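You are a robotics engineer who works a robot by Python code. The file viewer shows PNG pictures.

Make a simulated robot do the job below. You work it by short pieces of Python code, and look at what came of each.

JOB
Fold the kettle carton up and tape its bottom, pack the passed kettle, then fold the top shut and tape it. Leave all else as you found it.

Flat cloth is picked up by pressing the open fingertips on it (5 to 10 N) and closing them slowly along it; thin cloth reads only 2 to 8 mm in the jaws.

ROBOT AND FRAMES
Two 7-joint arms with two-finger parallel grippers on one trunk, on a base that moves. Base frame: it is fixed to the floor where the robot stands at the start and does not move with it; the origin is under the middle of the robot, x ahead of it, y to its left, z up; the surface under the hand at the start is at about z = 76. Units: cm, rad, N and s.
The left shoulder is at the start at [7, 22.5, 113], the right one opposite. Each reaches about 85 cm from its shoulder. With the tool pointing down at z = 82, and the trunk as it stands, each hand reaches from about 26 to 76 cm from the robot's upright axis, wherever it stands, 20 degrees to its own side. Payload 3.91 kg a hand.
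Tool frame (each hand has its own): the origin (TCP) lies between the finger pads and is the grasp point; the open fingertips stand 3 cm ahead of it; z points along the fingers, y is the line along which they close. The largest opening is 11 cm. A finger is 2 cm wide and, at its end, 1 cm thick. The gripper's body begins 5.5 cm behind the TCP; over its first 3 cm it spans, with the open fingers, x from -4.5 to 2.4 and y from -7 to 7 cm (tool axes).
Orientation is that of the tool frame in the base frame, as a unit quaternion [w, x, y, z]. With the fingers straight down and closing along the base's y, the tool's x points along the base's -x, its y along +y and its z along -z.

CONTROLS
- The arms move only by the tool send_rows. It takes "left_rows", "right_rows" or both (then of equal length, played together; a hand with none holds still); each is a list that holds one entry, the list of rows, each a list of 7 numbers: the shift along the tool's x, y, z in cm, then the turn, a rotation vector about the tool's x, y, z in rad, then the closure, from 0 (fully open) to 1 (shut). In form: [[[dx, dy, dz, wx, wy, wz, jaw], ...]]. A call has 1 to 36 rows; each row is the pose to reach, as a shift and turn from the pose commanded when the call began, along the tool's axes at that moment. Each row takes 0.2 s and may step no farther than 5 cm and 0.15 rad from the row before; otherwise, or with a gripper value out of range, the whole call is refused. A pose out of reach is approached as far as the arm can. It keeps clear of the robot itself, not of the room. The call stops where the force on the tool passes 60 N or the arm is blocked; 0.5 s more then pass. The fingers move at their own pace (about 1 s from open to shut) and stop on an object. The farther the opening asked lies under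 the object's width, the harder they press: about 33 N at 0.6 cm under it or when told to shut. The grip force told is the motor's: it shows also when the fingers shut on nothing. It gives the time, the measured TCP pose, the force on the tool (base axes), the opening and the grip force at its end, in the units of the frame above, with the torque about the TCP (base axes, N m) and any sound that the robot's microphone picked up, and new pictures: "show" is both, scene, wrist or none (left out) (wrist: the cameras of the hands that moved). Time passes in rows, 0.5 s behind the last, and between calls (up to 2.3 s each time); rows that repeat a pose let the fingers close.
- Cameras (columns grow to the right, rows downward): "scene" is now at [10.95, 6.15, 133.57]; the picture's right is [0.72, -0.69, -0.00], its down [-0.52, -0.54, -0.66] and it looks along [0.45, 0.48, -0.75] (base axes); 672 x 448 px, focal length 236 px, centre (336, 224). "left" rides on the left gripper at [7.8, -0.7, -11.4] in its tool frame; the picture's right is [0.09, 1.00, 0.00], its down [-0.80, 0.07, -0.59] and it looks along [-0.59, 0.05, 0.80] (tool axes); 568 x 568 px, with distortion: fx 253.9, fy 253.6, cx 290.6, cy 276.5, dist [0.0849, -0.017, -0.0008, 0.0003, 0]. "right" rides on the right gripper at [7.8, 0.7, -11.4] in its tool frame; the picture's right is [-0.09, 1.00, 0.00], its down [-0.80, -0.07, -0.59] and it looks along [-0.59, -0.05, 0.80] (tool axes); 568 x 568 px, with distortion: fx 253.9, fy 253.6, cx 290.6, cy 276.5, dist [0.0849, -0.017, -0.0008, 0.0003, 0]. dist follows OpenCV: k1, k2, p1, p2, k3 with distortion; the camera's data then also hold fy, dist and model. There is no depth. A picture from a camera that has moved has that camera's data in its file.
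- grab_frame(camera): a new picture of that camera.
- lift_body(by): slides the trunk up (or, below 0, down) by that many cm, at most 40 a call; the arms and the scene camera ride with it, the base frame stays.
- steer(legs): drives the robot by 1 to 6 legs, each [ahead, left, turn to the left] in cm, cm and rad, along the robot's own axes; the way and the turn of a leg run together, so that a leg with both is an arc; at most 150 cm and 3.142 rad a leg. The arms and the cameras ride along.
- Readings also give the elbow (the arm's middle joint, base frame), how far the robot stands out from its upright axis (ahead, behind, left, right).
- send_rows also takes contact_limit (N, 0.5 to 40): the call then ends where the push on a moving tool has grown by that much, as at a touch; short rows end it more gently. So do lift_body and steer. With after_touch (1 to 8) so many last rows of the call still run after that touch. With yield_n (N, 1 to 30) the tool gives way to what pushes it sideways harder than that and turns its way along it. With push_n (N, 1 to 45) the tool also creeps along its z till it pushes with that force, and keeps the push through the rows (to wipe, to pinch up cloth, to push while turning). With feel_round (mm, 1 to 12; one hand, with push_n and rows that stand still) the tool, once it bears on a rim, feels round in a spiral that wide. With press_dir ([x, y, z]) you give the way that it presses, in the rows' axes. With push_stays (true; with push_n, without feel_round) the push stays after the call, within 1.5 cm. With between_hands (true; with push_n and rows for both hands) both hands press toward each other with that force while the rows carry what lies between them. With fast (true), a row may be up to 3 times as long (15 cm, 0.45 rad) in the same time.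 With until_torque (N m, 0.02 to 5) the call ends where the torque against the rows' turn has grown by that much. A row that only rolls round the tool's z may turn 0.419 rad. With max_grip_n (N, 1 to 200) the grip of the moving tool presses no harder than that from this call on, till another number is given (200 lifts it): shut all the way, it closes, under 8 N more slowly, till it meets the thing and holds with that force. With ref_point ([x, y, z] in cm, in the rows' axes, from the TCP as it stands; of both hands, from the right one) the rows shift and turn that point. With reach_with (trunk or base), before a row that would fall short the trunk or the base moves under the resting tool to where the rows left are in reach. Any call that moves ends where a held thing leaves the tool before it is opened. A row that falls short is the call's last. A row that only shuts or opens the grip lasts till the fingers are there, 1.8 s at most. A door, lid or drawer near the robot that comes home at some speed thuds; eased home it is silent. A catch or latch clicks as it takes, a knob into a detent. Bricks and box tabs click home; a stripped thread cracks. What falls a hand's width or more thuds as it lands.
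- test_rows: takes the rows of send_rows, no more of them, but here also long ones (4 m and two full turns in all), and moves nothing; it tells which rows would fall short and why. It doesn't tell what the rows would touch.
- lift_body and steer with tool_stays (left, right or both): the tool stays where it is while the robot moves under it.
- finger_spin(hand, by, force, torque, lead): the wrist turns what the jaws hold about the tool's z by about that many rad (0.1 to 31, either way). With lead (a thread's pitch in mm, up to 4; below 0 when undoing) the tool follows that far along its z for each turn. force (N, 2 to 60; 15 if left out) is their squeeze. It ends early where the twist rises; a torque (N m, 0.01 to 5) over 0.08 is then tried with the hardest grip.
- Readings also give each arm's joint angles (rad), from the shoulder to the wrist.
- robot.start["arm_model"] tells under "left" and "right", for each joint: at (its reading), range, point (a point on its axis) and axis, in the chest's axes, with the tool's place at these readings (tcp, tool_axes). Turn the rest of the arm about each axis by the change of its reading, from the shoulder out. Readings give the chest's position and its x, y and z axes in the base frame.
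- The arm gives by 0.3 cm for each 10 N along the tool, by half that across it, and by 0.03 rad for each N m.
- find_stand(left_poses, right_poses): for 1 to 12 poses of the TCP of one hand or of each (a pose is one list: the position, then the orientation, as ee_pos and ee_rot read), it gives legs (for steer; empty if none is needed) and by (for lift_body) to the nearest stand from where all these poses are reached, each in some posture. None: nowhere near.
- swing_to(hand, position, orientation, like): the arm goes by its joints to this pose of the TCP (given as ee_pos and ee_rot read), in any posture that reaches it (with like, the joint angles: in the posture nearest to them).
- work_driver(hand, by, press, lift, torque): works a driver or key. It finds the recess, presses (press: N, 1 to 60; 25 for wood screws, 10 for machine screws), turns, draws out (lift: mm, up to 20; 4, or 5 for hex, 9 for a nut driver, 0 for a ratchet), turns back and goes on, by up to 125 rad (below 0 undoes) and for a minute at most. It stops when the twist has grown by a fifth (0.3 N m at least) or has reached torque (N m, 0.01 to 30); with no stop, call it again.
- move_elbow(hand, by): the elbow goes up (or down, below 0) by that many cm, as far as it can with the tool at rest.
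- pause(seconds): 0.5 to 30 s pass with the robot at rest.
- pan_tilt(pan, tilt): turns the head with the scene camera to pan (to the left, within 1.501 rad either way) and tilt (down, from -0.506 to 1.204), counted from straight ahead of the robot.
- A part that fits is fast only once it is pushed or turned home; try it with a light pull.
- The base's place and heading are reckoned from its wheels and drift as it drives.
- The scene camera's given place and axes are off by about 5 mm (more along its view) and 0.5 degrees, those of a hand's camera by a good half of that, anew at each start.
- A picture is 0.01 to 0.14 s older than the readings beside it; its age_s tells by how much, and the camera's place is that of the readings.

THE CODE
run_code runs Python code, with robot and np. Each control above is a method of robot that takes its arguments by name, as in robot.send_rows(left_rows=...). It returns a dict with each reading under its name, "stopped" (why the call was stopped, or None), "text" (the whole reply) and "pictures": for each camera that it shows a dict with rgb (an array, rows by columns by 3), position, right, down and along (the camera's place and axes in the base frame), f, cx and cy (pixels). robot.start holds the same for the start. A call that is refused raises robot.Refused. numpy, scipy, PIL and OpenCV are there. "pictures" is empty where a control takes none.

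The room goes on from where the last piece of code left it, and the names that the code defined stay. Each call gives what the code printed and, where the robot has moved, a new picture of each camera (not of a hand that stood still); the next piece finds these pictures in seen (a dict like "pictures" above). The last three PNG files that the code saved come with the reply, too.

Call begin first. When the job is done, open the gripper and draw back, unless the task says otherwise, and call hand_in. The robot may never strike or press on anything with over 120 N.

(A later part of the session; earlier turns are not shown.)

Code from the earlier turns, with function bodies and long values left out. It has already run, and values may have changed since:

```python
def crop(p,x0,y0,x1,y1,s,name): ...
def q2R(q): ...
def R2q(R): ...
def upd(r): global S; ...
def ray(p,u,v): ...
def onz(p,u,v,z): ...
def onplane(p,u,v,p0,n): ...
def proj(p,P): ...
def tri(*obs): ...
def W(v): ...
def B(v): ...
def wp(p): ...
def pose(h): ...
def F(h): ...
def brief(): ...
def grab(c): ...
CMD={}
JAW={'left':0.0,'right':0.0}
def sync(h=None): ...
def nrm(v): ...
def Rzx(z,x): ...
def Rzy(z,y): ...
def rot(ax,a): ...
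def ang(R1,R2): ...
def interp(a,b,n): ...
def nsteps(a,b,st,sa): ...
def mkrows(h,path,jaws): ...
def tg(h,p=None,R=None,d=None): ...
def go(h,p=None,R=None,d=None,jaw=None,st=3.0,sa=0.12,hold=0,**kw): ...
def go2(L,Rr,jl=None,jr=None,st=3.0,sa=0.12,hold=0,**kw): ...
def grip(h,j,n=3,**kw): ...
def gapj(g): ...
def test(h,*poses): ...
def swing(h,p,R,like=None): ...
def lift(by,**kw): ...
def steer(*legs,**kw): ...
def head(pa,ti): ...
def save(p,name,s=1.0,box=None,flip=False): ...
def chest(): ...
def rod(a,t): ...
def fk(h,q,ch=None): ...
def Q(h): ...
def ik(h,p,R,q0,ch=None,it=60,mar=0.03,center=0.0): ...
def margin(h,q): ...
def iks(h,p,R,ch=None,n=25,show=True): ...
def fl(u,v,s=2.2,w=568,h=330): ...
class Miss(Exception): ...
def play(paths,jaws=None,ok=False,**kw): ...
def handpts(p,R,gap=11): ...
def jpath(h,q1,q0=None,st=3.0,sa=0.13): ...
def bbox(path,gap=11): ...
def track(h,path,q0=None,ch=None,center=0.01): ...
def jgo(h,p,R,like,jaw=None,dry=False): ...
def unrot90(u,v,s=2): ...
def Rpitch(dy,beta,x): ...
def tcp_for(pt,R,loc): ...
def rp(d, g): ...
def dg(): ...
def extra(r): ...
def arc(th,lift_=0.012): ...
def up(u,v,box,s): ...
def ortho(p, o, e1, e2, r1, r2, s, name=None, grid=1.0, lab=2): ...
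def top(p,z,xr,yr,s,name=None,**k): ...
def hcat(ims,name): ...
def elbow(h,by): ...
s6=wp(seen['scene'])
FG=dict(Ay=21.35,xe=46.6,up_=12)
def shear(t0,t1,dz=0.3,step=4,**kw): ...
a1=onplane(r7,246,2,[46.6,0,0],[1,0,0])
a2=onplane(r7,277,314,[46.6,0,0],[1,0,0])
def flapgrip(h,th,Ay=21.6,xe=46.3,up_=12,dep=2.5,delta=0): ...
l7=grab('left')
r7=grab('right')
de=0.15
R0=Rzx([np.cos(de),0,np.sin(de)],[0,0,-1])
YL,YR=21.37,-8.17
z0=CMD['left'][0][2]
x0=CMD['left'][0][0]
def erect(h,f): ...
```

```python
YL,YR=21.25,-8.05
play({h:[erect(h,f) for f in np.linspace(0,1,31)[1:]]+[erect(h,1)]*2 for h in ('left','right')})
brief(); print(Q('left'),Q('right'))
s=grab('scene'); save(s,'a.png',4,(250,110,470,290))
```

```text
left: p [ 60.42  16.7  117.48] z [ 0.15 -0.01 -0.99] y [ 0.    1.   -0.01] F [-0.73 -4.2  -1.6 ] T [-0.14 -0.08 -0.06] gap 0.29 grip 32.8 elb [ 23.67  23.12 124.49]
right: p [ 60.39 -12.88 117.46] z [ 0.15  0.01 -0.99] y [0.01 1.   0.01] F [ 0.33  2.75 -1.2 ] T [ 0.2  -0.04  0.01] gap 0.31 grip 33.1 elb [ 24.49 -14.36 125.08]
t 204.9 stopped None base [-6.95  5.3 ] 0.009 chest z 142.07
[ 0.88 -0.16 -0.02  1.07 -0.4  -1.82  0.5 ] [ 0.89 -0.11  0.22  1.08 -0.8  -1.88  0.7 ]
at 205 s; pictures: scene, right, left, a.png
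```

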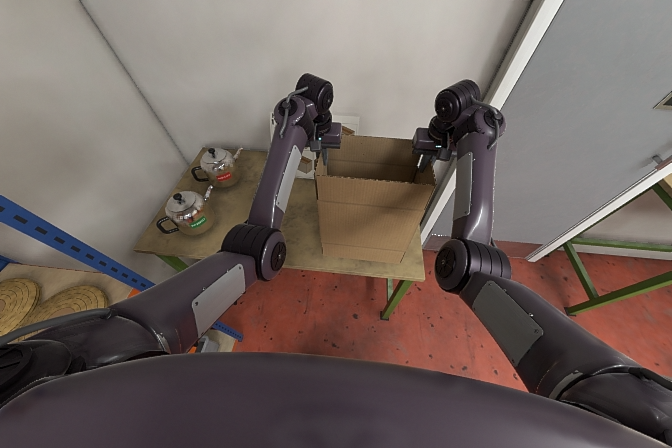

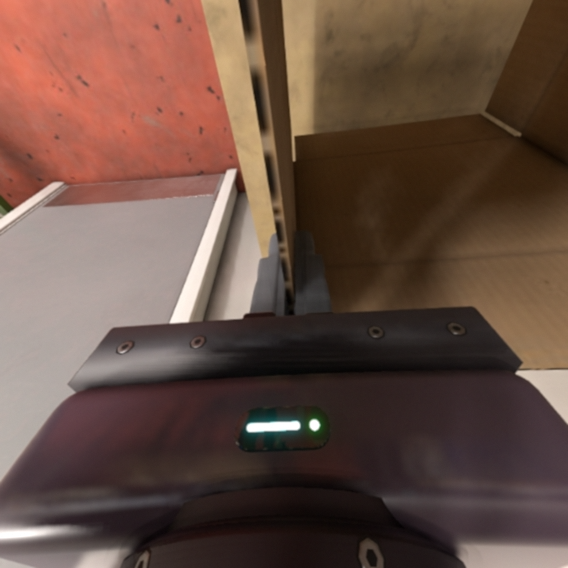

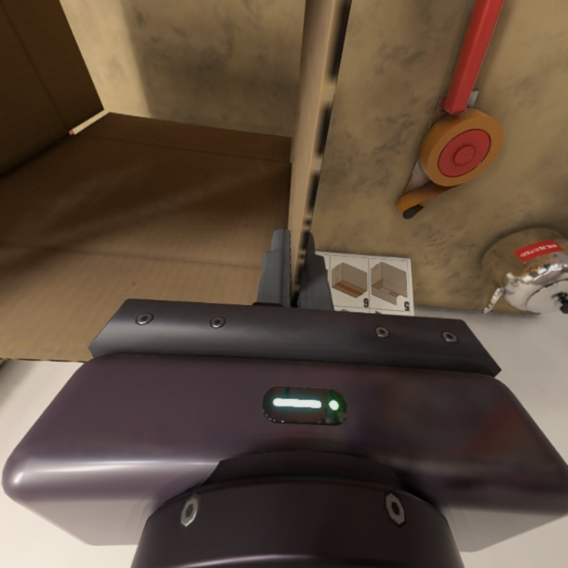

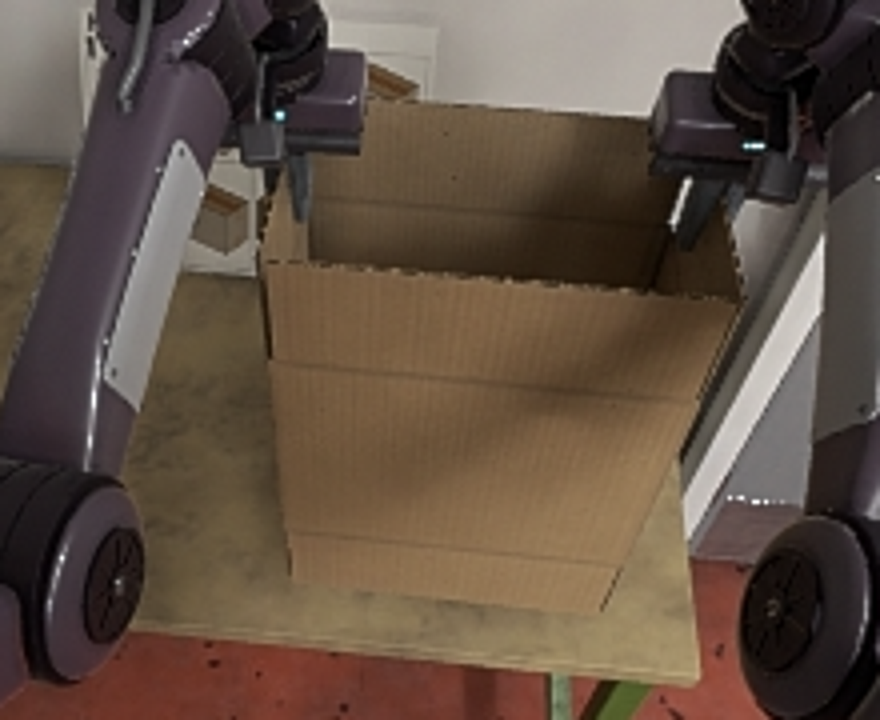

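```python
go2(tg('left',d=[0,-0.1,-2.5]),tg('right',d=[0,0.15,-2.5]),st=1,hold=1)
r=go2(tg('left',d=[0,0,-3.5]),tg('right',d=[0,0,-3.5]),st=0.15,contact_limit=3); brief()
go2(CMD['left'],CMD['right'],jl=gapj(4),jr=gapj(4),hold=5); brief()
l8=grab('left'); r8=grab('right'); s8=grab('scene')
go2(tg('left',d=[-1,0,8]),tg('right',d=[-1,0,8]),st=2)
brief()
```

```text
>> stopped in row 22 (right hand): the force on the tool changed by as much as was asked; the commanded pose now lies on the row's line, as far along as the tool got
left: p [ 60.54  16.69 112.22] z [ 0.16 -0.01 -0.99] y [ 0.    1.   -0.01] F [-0.44 -0.06 -0.1 ] T [-0.06 -0.09 -0.05] gap 0.29 grip 32.6 elb [ 22.84  24.25 123.56]
right: p [ 60.53 -12.77 112.22] z [ 0.16  0.   -0.99] y [0. 1. 0.] F [0.53 1.51 0.7 ] T [ 0.13 -0.13  0.06] gap 0.31 grip 33.0 elb [ 23.66 -15.66 123.15]
t 210.7 stopped stopped in row 22 (right hand): the force on the tool changed by as much as was asked; the commanded pose now lies on the row's line, as far along as the tool got base [-6.94  5.29] 0.009 chest z 142.07
left: p [ 60.48  16.67 112.23] z [ 0.16 -0.01 -0.99] y [ 0.    1.   -0.01] F [-0.22  0.29  0.2 ] T [-0.   -0.03  0.01] gap 3.99 grip 0.0 elb [ 22.76  24.41 123.45]
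right: p [ 60.37 -12.69 112.3 ] z [ 0.16  0.   -0.99] y [0. 1. 0.] F [-0.39 -0.5  -0.3 ] T [0.01 0.02 0.02] gap 4.01 grip 0.0 elb [ 23.66 -15.66 123.15]
t 213.2 stopped None base [-6.94  5.29] 0.009 chest z 142.07
  >> right hand out of reach, approached as far as the arm can: row 5 (row 5: the arm would meet the robot's body; short by 1.6 cm and 0.0 rad)
left: p [ 59.51  16.6  120.34] z [ 0.16 -0.01 -0.99] y [ 0.    1.   -0.01] F [-0.06  0.13  0.  ] T [ 0.01  0.02 -0.01] gap 3.99 grip 0.1 elb [ 24.04  21.94 125.52]
right: p [ 59.67 -12.74 118.77] z [ 0.16  0.   -0.99] y [0. 1. 0.] F [ 0.28 -0.1  -0.3 ] T [-0.04 -0.05 -0.01] gap 4.01 grip 0.1 elb [ 25.84 -12.68 127.08]
t 215.7 stopped None base [-6.95  5.3 ] 0.009 chest z 142.11
at 216 s; pictures: scene, right, left
```

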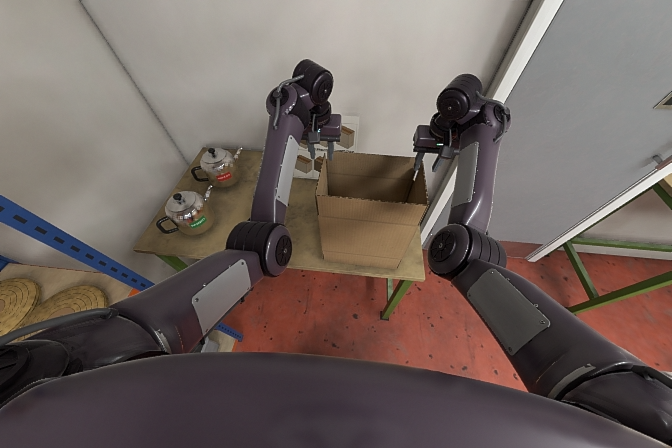

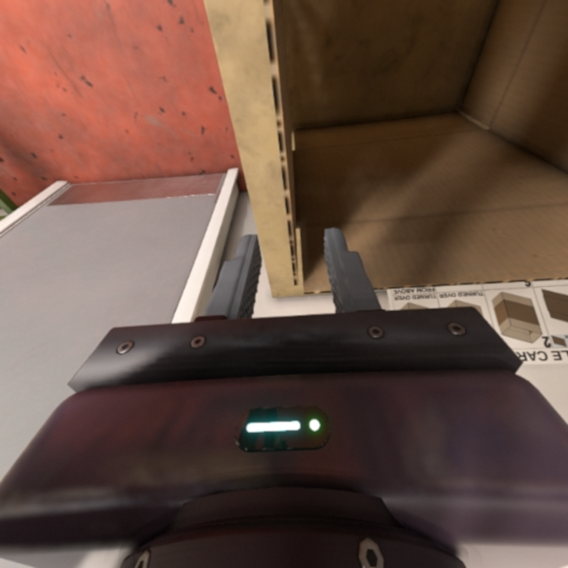

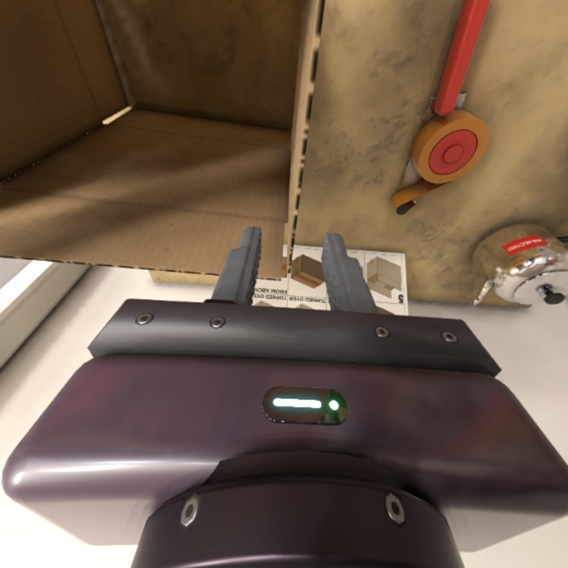

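```python
l9=wp(seen['left']); r9=wp(seen['right'])
sync()
go2((np.array([59,22,121.]),Rzx([0.5,-0.15,-1],[-1,0,0])),(np.array([59,-19,120.]),Rzx([0.5,0.15,-1],[-1,0,0])))
go2((np.array([52,27,121.]),Rzx([0.35,-0.6,-1],[-0.5,1,0])),(np.array([52,-23,121.]),Rzx([0.35,0.6,-1],[-0.5,-1,0])))
brief(); print(Q('left'),Q('right'))
```

```text
>> right hand out of reach, approached as far as the arm can: row 1 (row 1: the arm would meet the robot's body; short by 2.1 cm and 0.105 rad)
  !! off target left [ 0.26 -3.65 -0.4 ] 0.22733418357586532
  !! off target right [ 0.41  6.23 -1.3 ] 0.3347971602641639
left: p [ 59.26  18.35 120.6 ] z [ 0.25 -0.05 -0.97] y [-0.01  1.   -0.05] F [-0.72  0.36  0.2 ] T [0.01 0.03 0.  ] gap 3.99 grip 0.1 elb [ 22.63  22.29 123.59]
right: p [ 59.41 -12.77 118.7 ] z [ 0.16  0.   -0.99] y [0. 1. 0.] F [ 0.08 -0.67 -0.7 ] T [ 0.01  0.02 -0.01] gap 4.01 grip 0.0 elb [ 25.71 -12.36 126.72]
t 217.0 stopped None base [-6.95  5.3 ] 0.009 chest z 142.11
[ 0.83 -0.2   0.13  1.25 -0.68 -1.87  0.66] [ 0.97 -0.18  0.42  1.01 -1.2  -2.02  1.  ]
Traceback (most recent call last):
  File "code44", line 4, in <module>
    go2((np.array([59,22,121.]),Rzx([0.5,-0.15,-1],[-1,0,0])),(np.array([59,-19,120.]),Rzx([0.5,0.15,-1],[-1,0,0])))
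    ~~~^^^^^^^^^^^^^^^^^^^^^^^^^^^^^^^^^^^^^^^^^^^^^^^^^^^^^^^^^^^^^^^^^^^^^^^^^^^^^^^^^^^^^^^^^^^^^^^^^^^^^^^^^^^^^
  File "code6", line 49, in go2
    return play({'left':interp(CMD['left'],L,n)+[L]*hold,'right':interp(CMD['right'],Rr,n)+[Rr]*hold},{'left':jl,'right':jr},**kw)
  File "code15", line 7, in play
    brief(); print(Q('left'),Q('right')); raise Miss(str(r['stopped']))
                                          ^^^^^^^^^^^^^^^^^^^^^^^^^^^^^
Miss: None
at 217 s; pictures: scene, left
```

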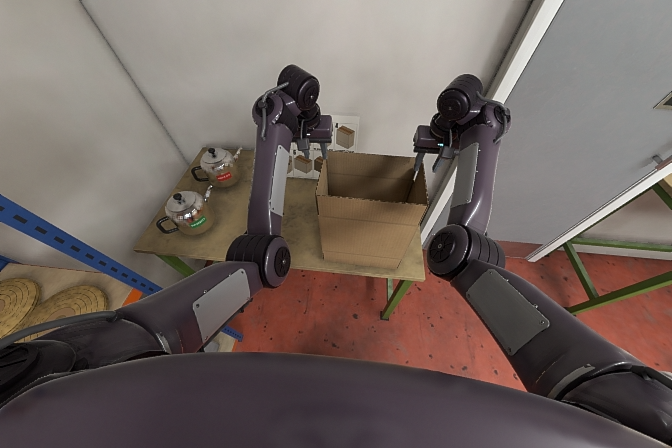

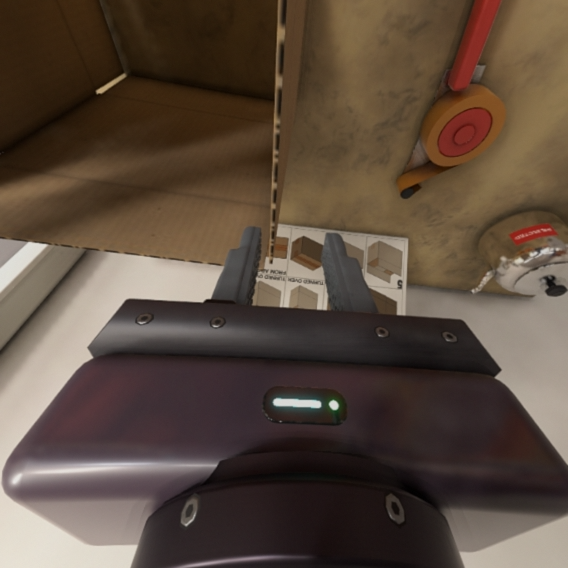

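```python
q=Q('right'); q1=q.copy(); q1[5]=-1.7; q1[4]=-0.9; q1[2]=0.25; q1[6]=0.75; q1[3]=1.1; q1[0]=0.9
path=jpath('right',q1,sa=0.08); print([p for p,R in path],bbox(path,4))
```

```text
[array([ 60.17, -10.78, 118.92]), array([ 61.03,  -8.94, 119.26]), array([ 61.93,  -7.25, 119.71]), array([ 62.15,  -6.85, 119.84])] (array([ 47.34, -18.64, 115.59]), array([ 65.35,  -0.85, 139.73]))
at 217 s; pictures: none, as the robot has not moved
```

```python
play({'right':path}); print(Q('right'))
go2((np.array([59,22,121.]),Rzx([0.7,-0.15,-1],[-1,0,0])),(np.array([59,-18,121.]),Rzx([0.7,0.15,-1],[-1,0,0])))
print(Q('left'),Q('right'))
go2((np.array([52,27,121.]),Rzx([0.6,-0.6,-1],[-0.8,0.8,0])),(np.array([52,-23,121.]),Rzx([0.6,0.6,-1],[-0.8,-0.8,0])))
brief(); print(Q('left'),Q('right'))
```

```text
[ 0.96 -0.16  0.29  1.   -1.2  -1.7   1.03]
[ 0.59 -0.12  0.14  1.58 -0.75 -1.55  0.68] [ 0.7  -0.11  0.43  1.5  -1.21 -1.6   0.88]
  >> stops so far: 1
  >> stopped in row 3 (left hand): the arm was blocked (arm near the robot's body); the commanded pose is now the measured one
left: p [ 58.22  22.91 121.  ] z [ 0.57 -0.17 -0.8 ] y [ 0.11  0.99 -0.13] F [ 0.22 -0.29  0.3 ] T [-0.03 -0.01  0.02] gap 3.99 grip 0.1 elb [ 18.21  22.62 119.33]
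right: p [ 58.18 -18.91 120.85] z [ 0.57  0.16 -0.8 ] y [-0.11  0.99  0.12] F [-0.18  0.38  0.5 ] T [0.02 0.03 0.01] gap 4.01 grip 0.1 elb [ 18.55 -12.05 119.03]
t 224.6 stopped stopped in row 3 (left hand): the arm was blocked (arm near the robot's body); the commanded pose is now the measured one base [-6.95  5.3 ] 0.009 chest z 142.02
[ 0.61 -0.19  0.29  1.59 -0.94 -1.59  0.63] [ 0.62 -0.2   0.46  1.63 -0.79 -1.62  0.31]
Traceback (most recent call last):
  File "code46", line 5, in <module>
    go2((np.array([52,27,121.]),Rzx([0.6,-0.6,-1],[-0.8,0.8,0])),(np.array([52,-23,121.]),Rzx([0.6,0.6,-1],[-0.8,-0.8,0])))
    ~~~^^^^^^^^^^^^^^^^^^^^^^^^^^^^^^^^^^^^^^^^^^^^^^^^^^^^^^^^^^^^^^^^^^^^^^^^^^^^^^^^^^^^^^^^^^^^^^^^^^^^^^^^^^^^^^^^^^^^
  File "code6", line 49, in go2
    return play({'left':interp(CMD['left'],L,n)+[L]*hold,'right':interp(CMD['right'],Rr,n)+[Rr]*hold},{'left':jl,'right':jr},**kw)
  File "code15", line 7, in play
    brief(); print(Q('left'),Q('right')); raise Miss(str(r['stopped']))
                                          ^^^^^^^^^^^^^^^^^^^^^^^^^^^^^
Miss: stopped in row 3 (left hand): the arm was blocked (arm near the robot's body); the commanded pose is now the measured one
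at 225 s; pictures: scene, right, left
```

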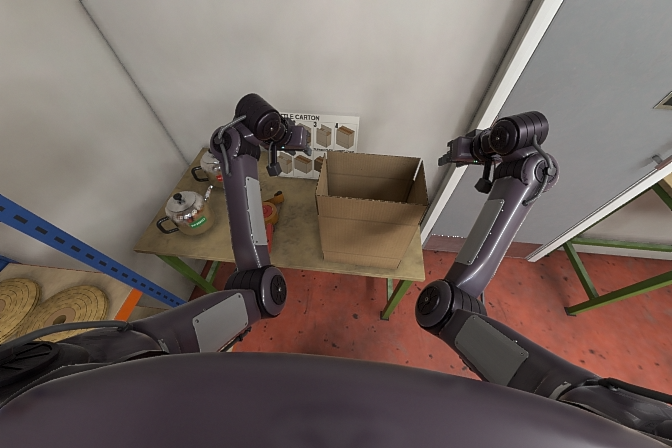

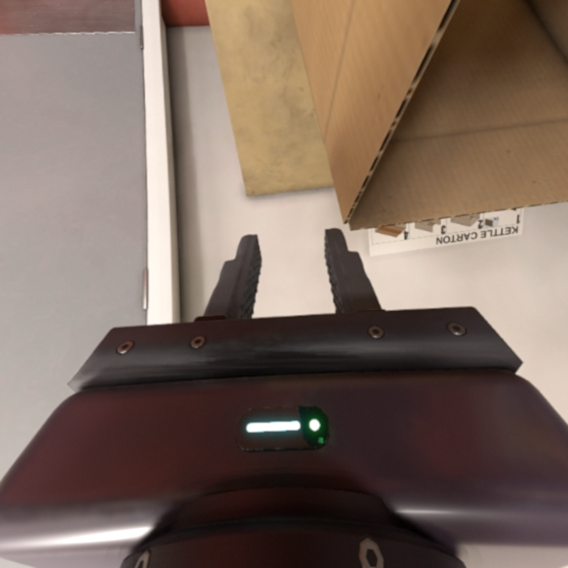

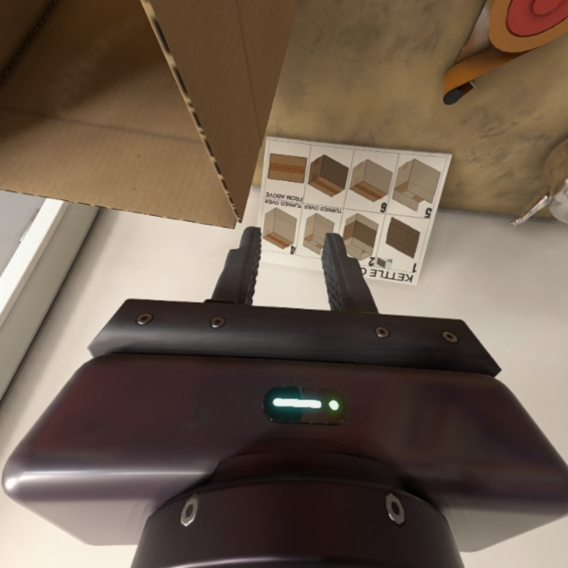

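```python
l10=wp(seen['left']); r10=wp(seen['right'])
def pre(paths):
    for h in paths:
        P=paths[h]; idx=sorted(set(np.linspace(0,len(P)-1,min(len(P),36)).round().astype(int)))
        r=robot.test_rows(**{h+'_rows':[mkrows(h,[P[i] for i in idx],[JAW[h]]*len(idx))]})
        if 'every row is in reach' not in r['text']: raise Miss('pretest '+r['text'])
_play2=play
def play(paths,jaws=None,nopre=False,**kw):
    if not nopre: pre(paths)
    return _play2(paths,jaws,**kw)
sync()
go2((np.array([60,33,123.]),Rzx([1,0,-0.5],[0,0,-1])),(np.array([60,-27,123.]),Rzx([1,0,-0.5],[0,0,-1])),sa=0.08,st=2)
print(Q('left'),Q('right'))
elbow('left',10); elbow('right',10)
```

```text
>> stops so far: 1
[ 0.34  0.35 -0.01  1.79 -0.43 -0.93  0.61] [ 0.34  0.13  0.28  1.78 -0.51 -0.97  0.33]
  >> stops so far: 1
 elbow left [ 0.58  0.88 -0.53  1.79 -0.46 -0.77  1.28] [ 11.85  49.84 126.48]
  >> stops so far: 1
 elbow right [ 0.43  0.89 -0.31  1.77 -0.52 -0.71  1.22] [ 10.26 -40.21 125.2 ]
at 230 s; pictures: scene, right, left
```

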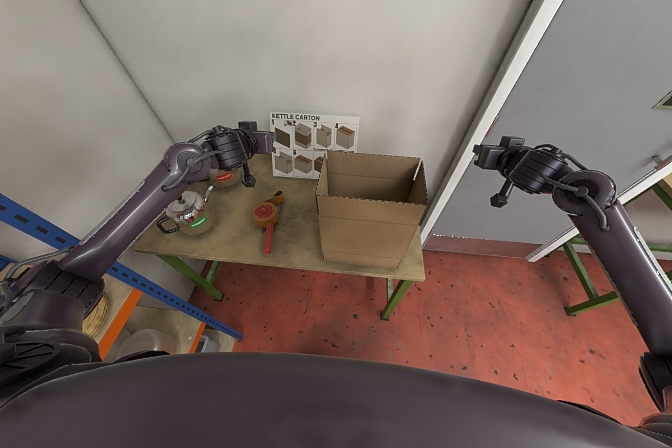

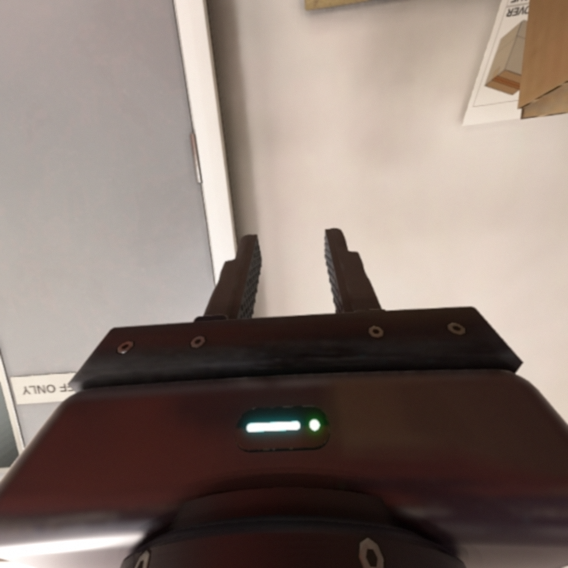

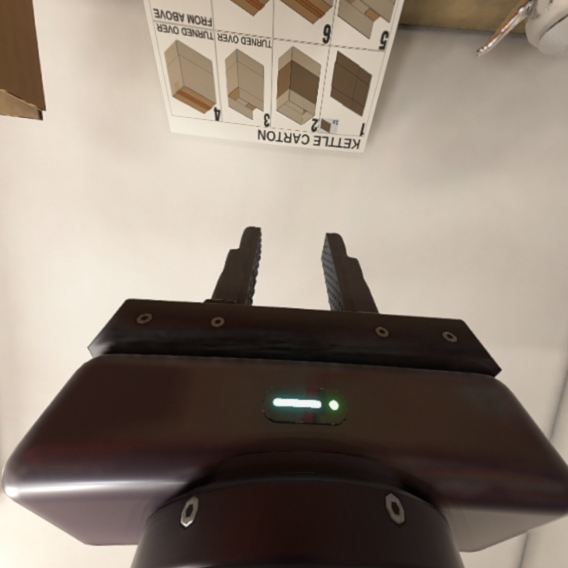

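```python
def extra(r):
    known=('t:','left_','right_','trunk travel','robot x','stands out','chest ','head pan','left joints allow','right joints allow','stops so far')
    for ln in r['text'].split('\n'):
        if ln.strip() and not ln.startswith(known): print('  >>',ln)
SG={'left':1,'right':-1}
for xb in (3,10):
  ch=(np.array([xb,2,142]),np.eye(3))
  for pit in (40,50):
    R=Rpitch(-1,np.radians(pit),[0,0,-1])
    for tip in ([58.5,22,112],[58.5,12,103]):
        o=iks('left',np.array(tip)-3*R[:,2],R,ch,n=12,show=False); print(xb,pit,tip,[(x[0],round(x[1],2),x[2]) for x in o[:1]])
```

```text
3 40 [58.5, 22, 112] [(array([ 1.7 ,  0.92, -2.14,  1.35, -0.56,  0.92,  0.78]), 0.43, array([ 29.21,  47.02, 143.73]))]
3 40 [58.5, 12, 103] [(array([ 1.07,  0.69, -1.32,  1.15, -1.01,  0.51,  0.4 ]), 0.45, array([ 31.28,  41.86, 130.86]))]
3 50 [58.5, 22, 112] [(array([ 1.74,  0.89, -2.07,  1.39, -0.79,  0.76,  0.71]), 0.5, array([ 29.85,  46.38, 144.59]))]
3 50 [58.5, 12, 103] [(array([ 1.09,  0.66, -1.27,  1.2 , -1.13,  0.29,  0.44]), 0.34, array([ 32.01,  41.15, 131.21]))]
10 40 [58.5, 22, 112] [(array([ 1.77,  1.13, -2.16,  1.65, -0.61,  0.78,  0.75]), 0.4, array([ 30.8 ,  50.71, 143.9 ]))]
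10 40 [58.5, 12, 103] [(array([ 0.86,  0.88, -1.16,  1.51, -0.97,  0.37,  0.48]), 0.5, array([ 32.83,  46.23, 129.49]))]
10 50 [58.5, 22, 112] [(array([ 1.75,  1.11, -2.03,  1.7 , -0.83,  0.61,  0.72]), 0.54, array([ 31.48,  50.33, 143.98]))]
10 50 [58.5, 12, 103] [(array([ 0.93,  0.85, -1.17,  1.56, -1.08,  0.19,  0.56]), 0.39, array([ 34.12,  45.55, 130.06]))]
at 230 s; pictures: none, as the robot has not moved
```

```python
RM={h:Rpitch(-SG[h],np.radians(48),[0,0,-1]) for h in SG}
go2((np.array([48,30,122.]),RM['left']),(np.array([48,-22,122.]),RM['right']),sa=0.1,jl=gapj(8),jr=gapj(8))
print(Q('left'),Q('right'))
steer([13,-3,0])
go2((np.array([58.5,27,119.]),RM['left']),(np.array([58.5,-23,119.]),RM['right']),hold=2)
brief(); print(Q('left'),Q('right'))
```

```text
[ 1.36  0.94 -1.19  1.29 -1.48  0.52  0.37] [ 1.41  0.99 -1.29  1.26 -1.48  0.58  0.31]
left: p [ 58.26  27.07 119.07] z [ 0.   -0.67 -0.74] y [ 1.  0. -0.] F [ 0.06 -0.13  0.5 ] T [ 0.01  0.04 -0.01] gap 7.99 grip 0.0 elb [ 28.58  50.02 140.19]
right: p [ 58.26 -23.03 119.1 ] z [ 0.    0.67 -0.74] y [-1. -0. -0.] F [ 1.06 -0.9   0.4 ] T [-0.03  0.02  0.  ] gap 8.0 grip 0.0 elb [ 28.47 -45.7  140.51]
t 237.5 stopped None base [5.96 2.12] 0.013 chest z 143.39
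[ 1.35  1.04 -1.33  1.45 -1.29  0.56  0.45] [ 1.38  1.1  -1.38  1.47 -1.27  0.58  0.46]
at 237 s; pictures: scene, right, left
```

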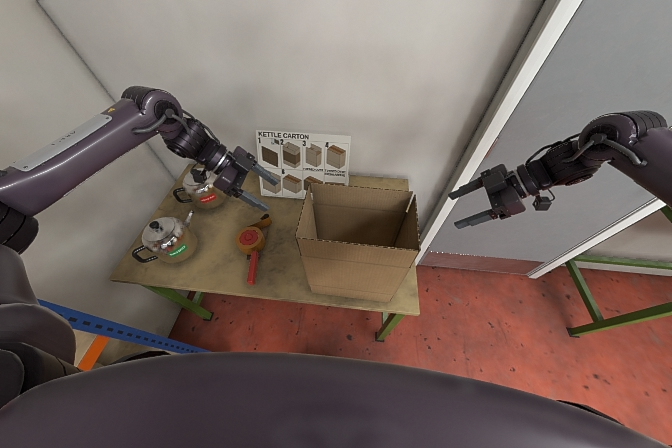

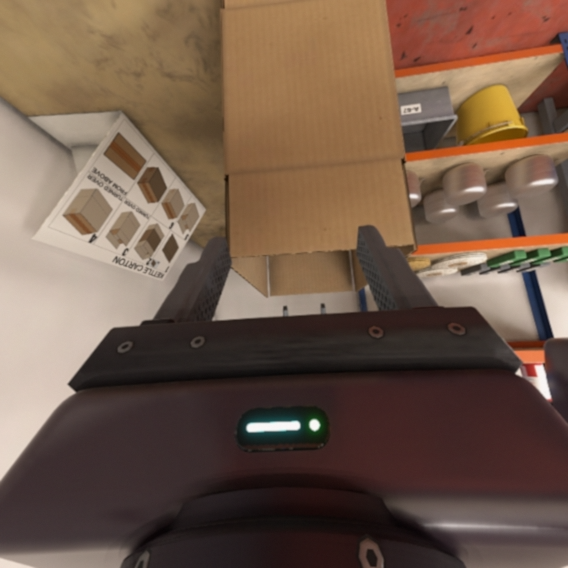

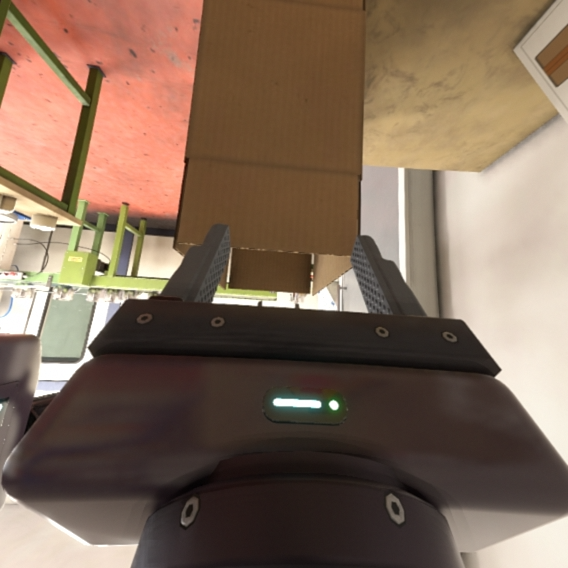

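```python
l11=wp(seen['left']); r11=wp(seen['right']); s11=wp(seen['scene'])
print('far-left major top corner (r cam, l cam)',tri((r11,268,296),(l11,358,249)))
print('left minor top near/far',tri((r11,351,290),(l11,179,243)),tri((r11,271,295),(l11,355,256)))
print('right minor top near/far',tri((l11,230,288),(r11,410,246)),tri((l11,309,292),(r11,231,256)))
def side(p,y,xr,zr,s,name=None,**k): return ortho(p,[0,y,0],[1,0,0],[0,0,-1],xr,(-zr[1],-zr[0]),s,name,**k)
hcat([side(l11,16.9,(47,70),(82,117),28),side(r11,-12.9,(47,70),(82,117),28)],'a.png')
```

```text
far-left major top corner (r cam, l cam) (array([ 65.35,  17.82, 114.83]), [0.41, 0.41])
left minor top near/far (array([ 48.2 ,  16.61, 115.09]), [0.14, 0.14]) (array([ 64.93,  17.27, 115.05]), [0.04, 0.04])
right minor top near/far (array([ 47.91, -12.76, 115.13]), [0.38, 0.38]) (array([ 64.71, -12.1 , 114.71]), [0.17, 0.17])
at 237 s; pictures: a.png
```

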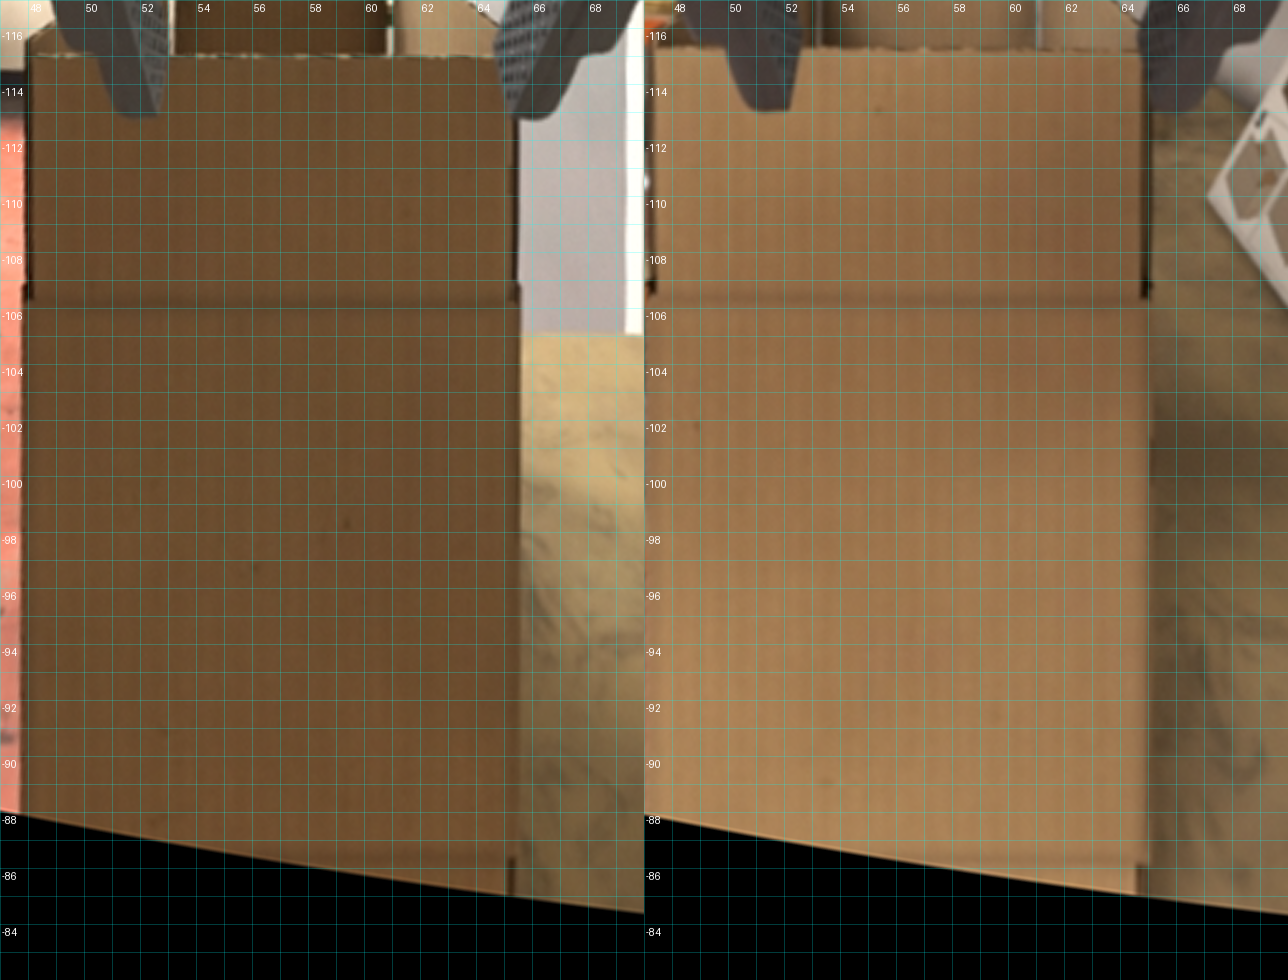

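```python
s=head(0.0,0.85)
for n,pp in (('s11',s11),('s',s)): 
    pass
hcat([top(s,114.8,(42,72),(-18,22),18),top(s11,114.8,(42,72),(-18,22),18)],'a.png')
hcat([top(s11,76,(38,60),(-30,50),14,grid=2,lab=1)],'b.png')
top(s6,76,(38,60),(-30,50),14,'c.png',grid=2,lab=1)
```

```text
at 239 s; pictures: scene, a.png, b.png, c.png
```

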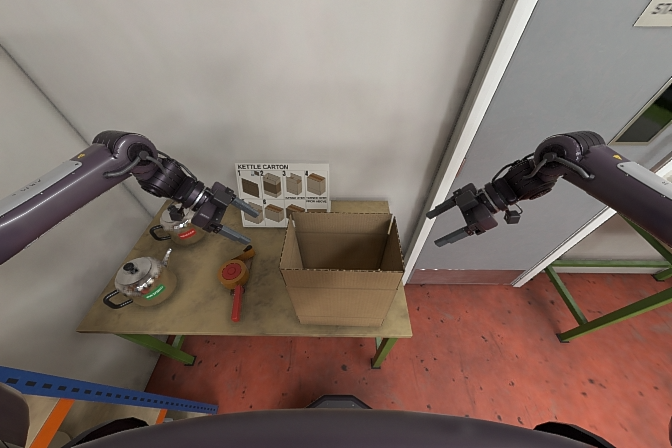

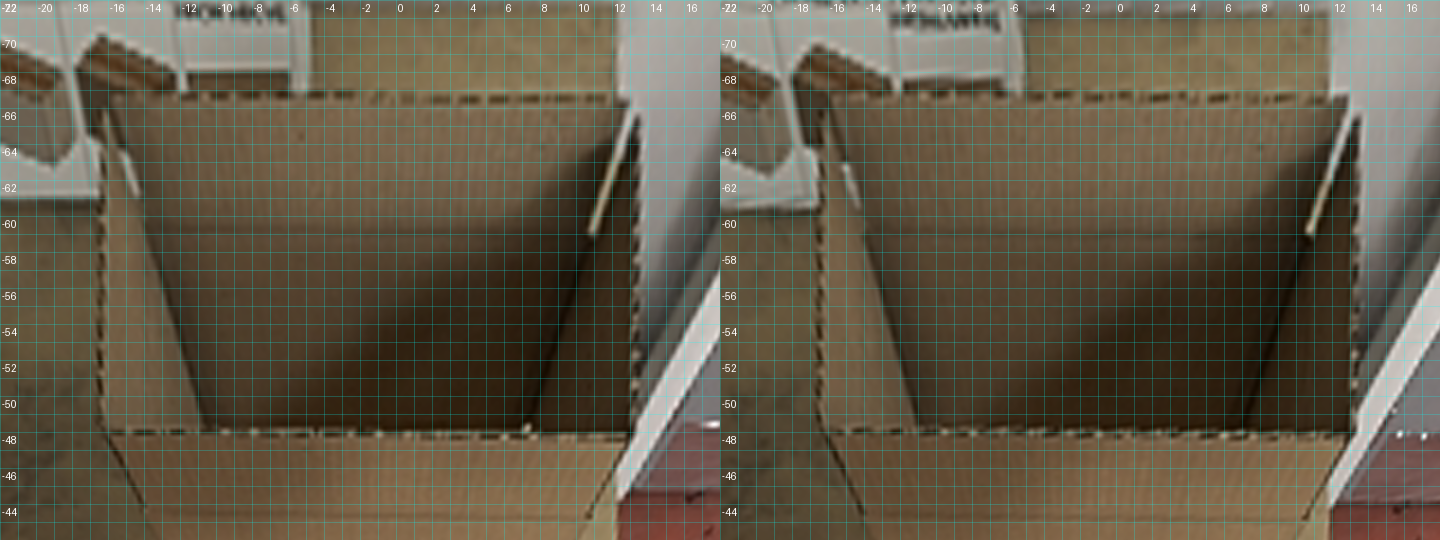

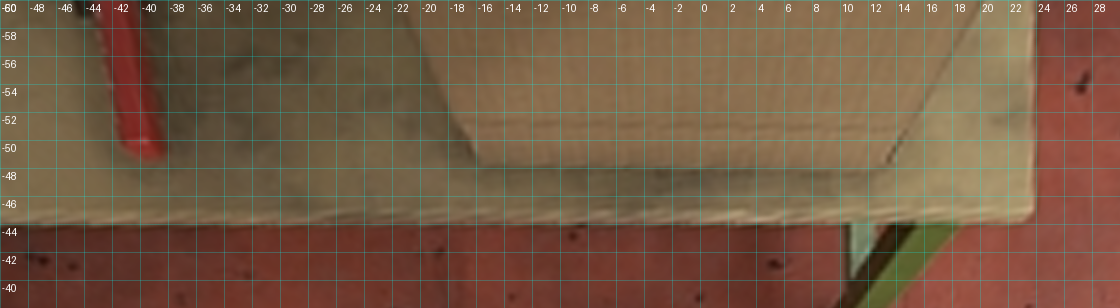

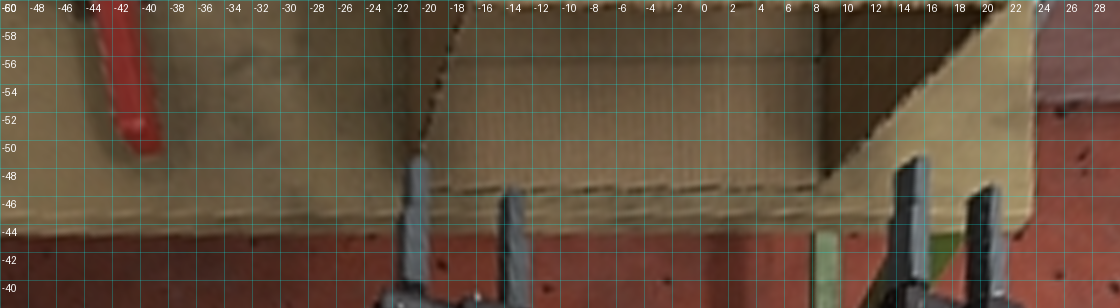

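```python
CT=dict(x=56.5,yl=16.7,yr=-12.8,zm=106.0)
def minor(h,al,r=5.5,off=0.0):
    s=SG[h]; a=np.radians(al); R=RM[h]
    hinge=np.array([CT['x'],CT['yl'] if s>0 else CT['yr'],CT['zm']])
    e=np.array([0,-s*np.sin(a),np.cos(a)]); n=np.array([0,s*np.cos(a),np.sin(a)])
    tip=hinge+r*e+(0.15+off+abs(R[:,0]@n))*n
    return tip-3*R[:,2],R
def minors(a0,a1,step=6,hold=2,**k):
    al=list(np.linspace(a0,a1,int(np.ceil(abs(a1-a0)/step))+1)[1:])+[a1]*hold
    r=play({h:[minor(h,a,**k) for a in al] for h in SG}); print(a1,F('left'),F('right')); return r
go2(minor('left',0,off=2),minor('right',0,off=2),st=2)
go2(minor('left',0),minor('right',0),st=0.5,hold=2); print(F('left'),F('right'))
minors(0,30); minors(30,60)
```

```text
[0.07 0.5  0.8 ] [ 0.21 -0.92  1.3 ]
30 [-0.43  5.13 -1.3 ] [ 0.48 -5.57  0.4 ]
60 [-0.32  5.73  3.5 ] [ 0.33 -5.41  2.6 ]
at 244 s; pictures: scene, right, left
```

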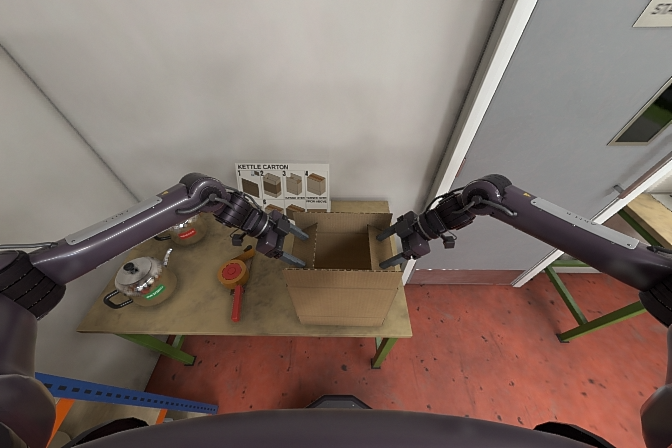

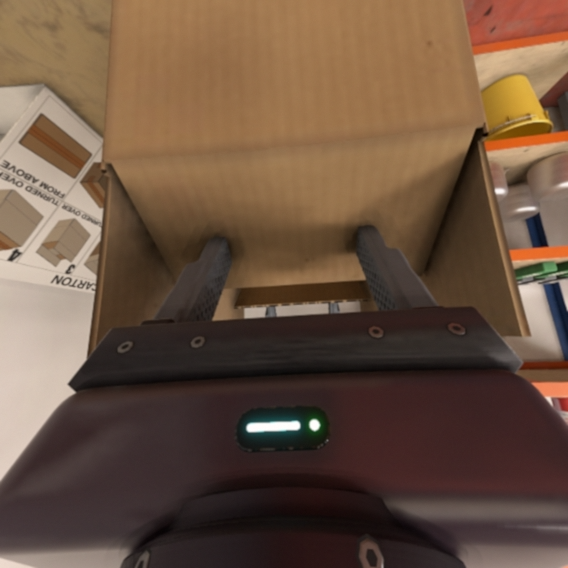

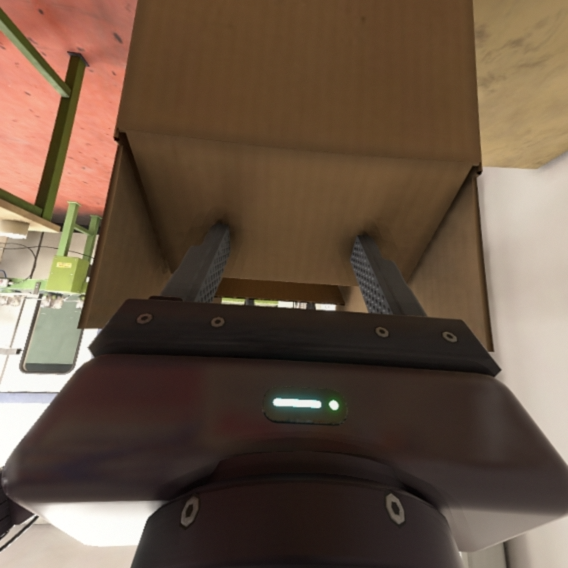

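```python
minors(60,90); minors(90,115)
s=grab('scene'); save(s,'a.png',4,(250,170,440,340))
minors(115,70,step=8)
go2(tg('left',d=[0,6,8]),tg('right',d=[0,-6,8]))
```

```text
90 [-0.42  3.64  4.2 ] [-0.92 -4.13  3.6 ]
115 [ 0.48 -1.97  3.  ] [0.39 0.5  2.8 ]
70 [ 0.22 -0.29 -0.6 ] [ 0.6 -0.1  0.2]
at 250 s; pictures: scene, right, left, a.png
```

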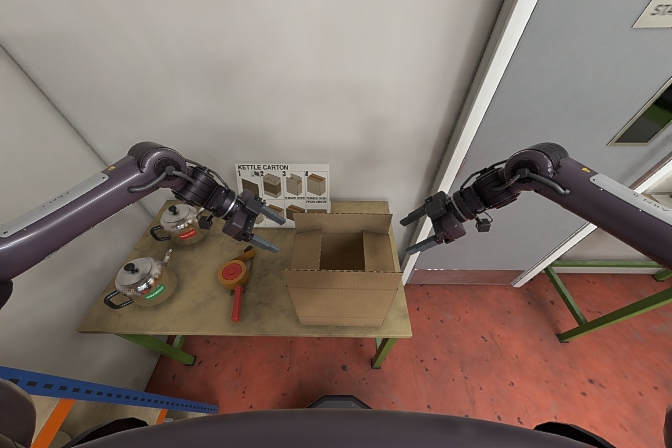

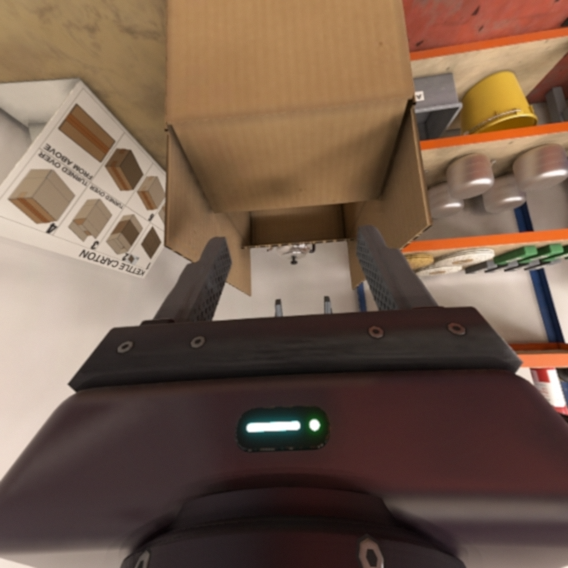

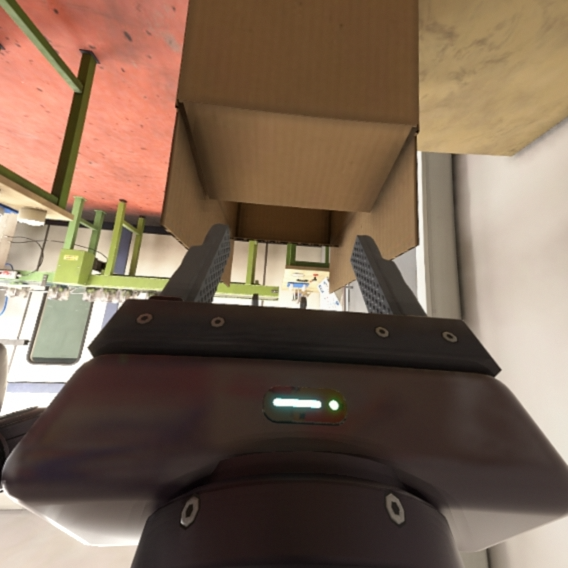

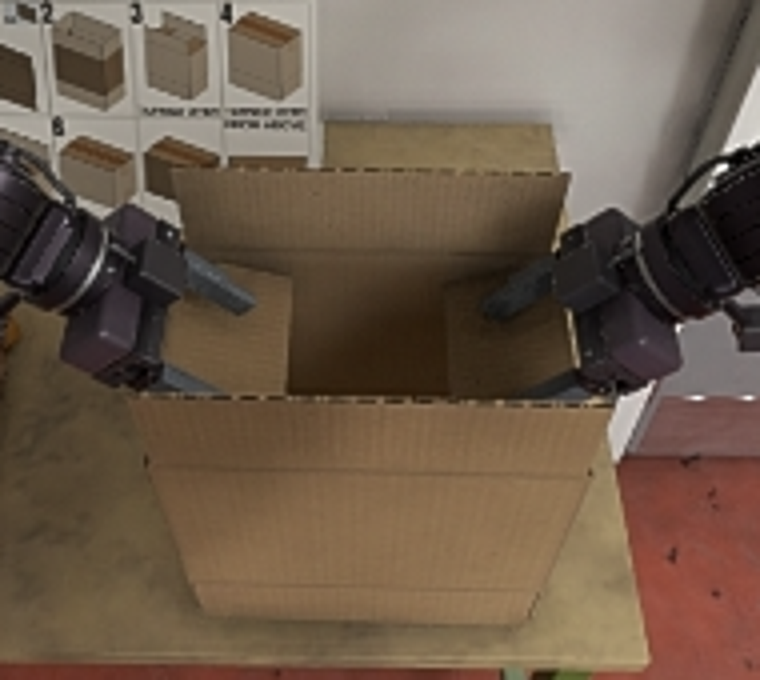

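```python
l12=wp(seen['left']); r12=wp(seen['right'])
print('left flap edge near',tri((l12,206,197),(r12,346,239)),'far',tri((l12,371,211),(r12,251,247)))
print('right flap edge near',tri((l12,237,240),(r12,380,199)),'far',tri((l12,329,246),(r12,214,212)))
print('majors: near-left',tri((l12,162,220),(r12,353,290)),'far-left',tri((l12,418,246),(r12,251,295)),'near-right',tri((l12,229,284),(r12,431,225)),'far-right',tri((l12,332,295),(r12,165,246)))
```

```text
left flap edge near (array([ 48.36,   8.58, 109.  ]), [0.5, 0.5]) far (array([ 64.22,   9.08, 109.04]), [0.66, 0.66])
right flap edge near (array([ 48.34,  -5.14, 109.26]), [0.84, 0.84]) far (array([ 63.97,  -4.85, 109.03]), [0.62, 0.62])
majors: near-left (array([ 47.4 ,  16.1 , 115.38]), [0.38, 0.38]) far-left (array([ 65.43,  16.07, 115.39]), [0.04, 0.04]) near-right (array([ 47.07, -11.97, 115.06]), [0.42, 0.42]) far-right (array([ 65.66, -11.71, 115.36]), [0.1, 0.1])
at 250 s; pictures: none, as the robot has not moved
```

```python
go2(minor('left',68),minor('right',68),st=2)
minors(68,110); minors(110,127)
minors(127,75,step=8)
go2(tg('left',d=[0,6,8]),tg('right',d=[0,-6,8]),hold=1)
```

```text
110 [ 0.18 -0.7   1.8 ] [0.08 1.14 2.5 ]
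127 [ 0.23 -3.26  4.1 ] [1.37 3.02 4.2 ]
75 [0.23 0.34 0.  ] [-0.47  0.17  0.6 ]
at 258 s; pictures: scene, right, left
```

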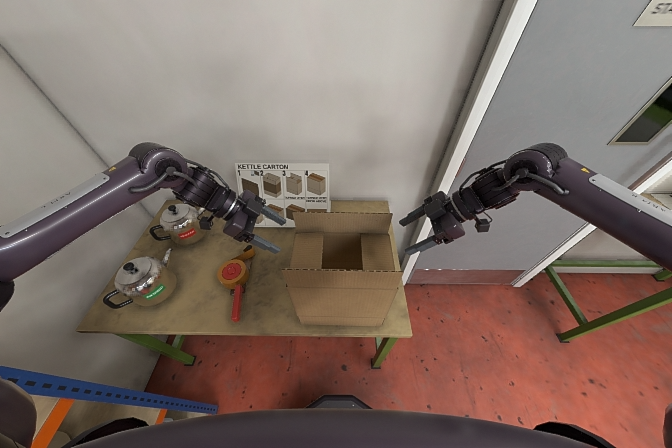

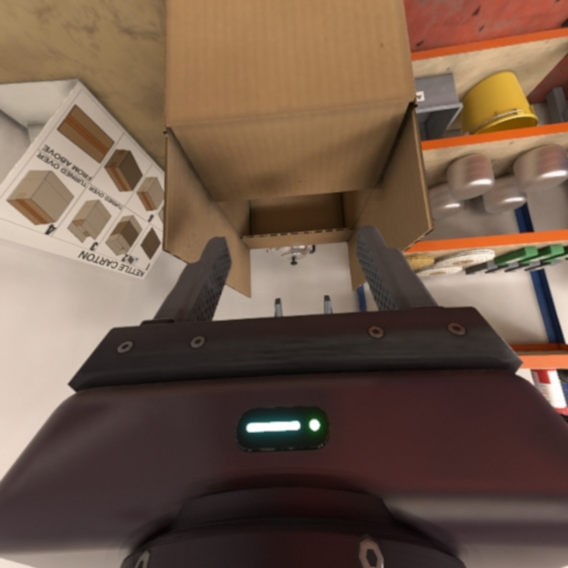

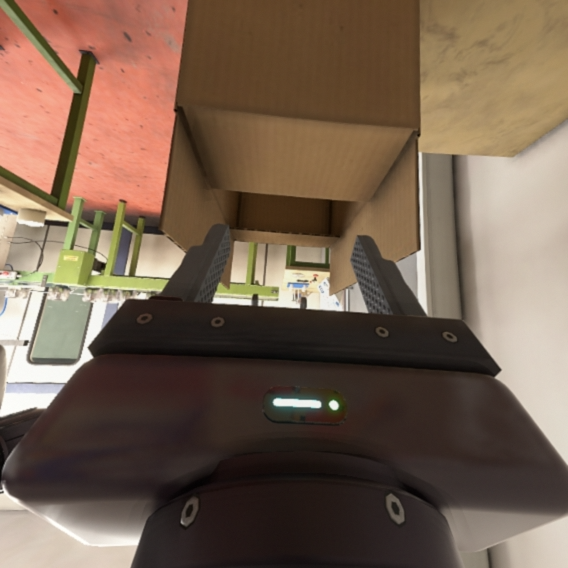

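```python
CT.update(xn=47.5,xf=65.5,zM=106.6,y=2.0)
def major(h,al,r=6.3,off=0.0):
    s=SG[h]; a=np.radians(al); R=RM[h]   # left: far flap, right: near flap
    hinge=np.array([CT['xf'] if s>0 else CT['xn'],CT['y'],CT['zM']])
    e=np.array([-s*np.sin(a),0,np.cos(a)]); n=np.array([s*np.cos(a),0,np.sin(a)])
    c=hinge+r*e+(0.15+off)*n
    loc=np.array([1,-np.sign(R[0,1])*s,3])
    return c-R@loc,R
def majors(a0,a1,step=6,hold=2,kw={},**k):
    al=list(np.linspace(a0,a1,int(np.ceil(abs(a1-a0)/step))+1)[1:])+[a1]*hold
    r=play({h:[major(h,a,**k) for a in al] for h in SG},**kw); print(a1,F('left'),F('right')); return r
L0,R0_=major('left',0,off=2.5),major('right',0,off=2.5); print(L0[0],R0_[0])
go2(tg('left',d=[0,0,7]),tg('right',d=[0,0,7]),jl=1,jr=1,hold=2)
go2((L0[0]+[0,0,7],L0[1]),(R0_[0]+[0,0,7],R0_[1]))
go2(L0,R0_,st=1,hold=1,contact_limit=4)
brief(); print(Q('left'),Q('right'))
```

```text
[ 69.15   3.26 115.8 ] [ 43.85   0.74 115.8 ]
left: p [ 69.01   3.18 115.95] z [ 0.   -0.67 -0.74] y [1. 0. 0.] F [ 0.48  0.47 -0.1 ] T [0.01 0.02 0.03] gap 0.0 grip 25.4 elb [ 41.22  32.01 138.77]
right: p [ 43.53   0.58 115.7 ] z [-0.    0.67 -0.75] y [-1. -0.  0.] F [-0.93 -0.84 -0.5 ] T [0.05 0.   0.04] gap 0.04 grip 16.8 elb [ 31.09 -42.8  135.06]
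t 265.9 stopped None base [5.96 2.12] 0.013 chest z 143.57
[ 1.39  0.3  -1.43  0.88 -1.12  0.43  0.61] [ 1.1   0.93 -1.32  2.16 -0.94 -0.    1.1 ]
at 266 s; pictures: scene, right, left
```

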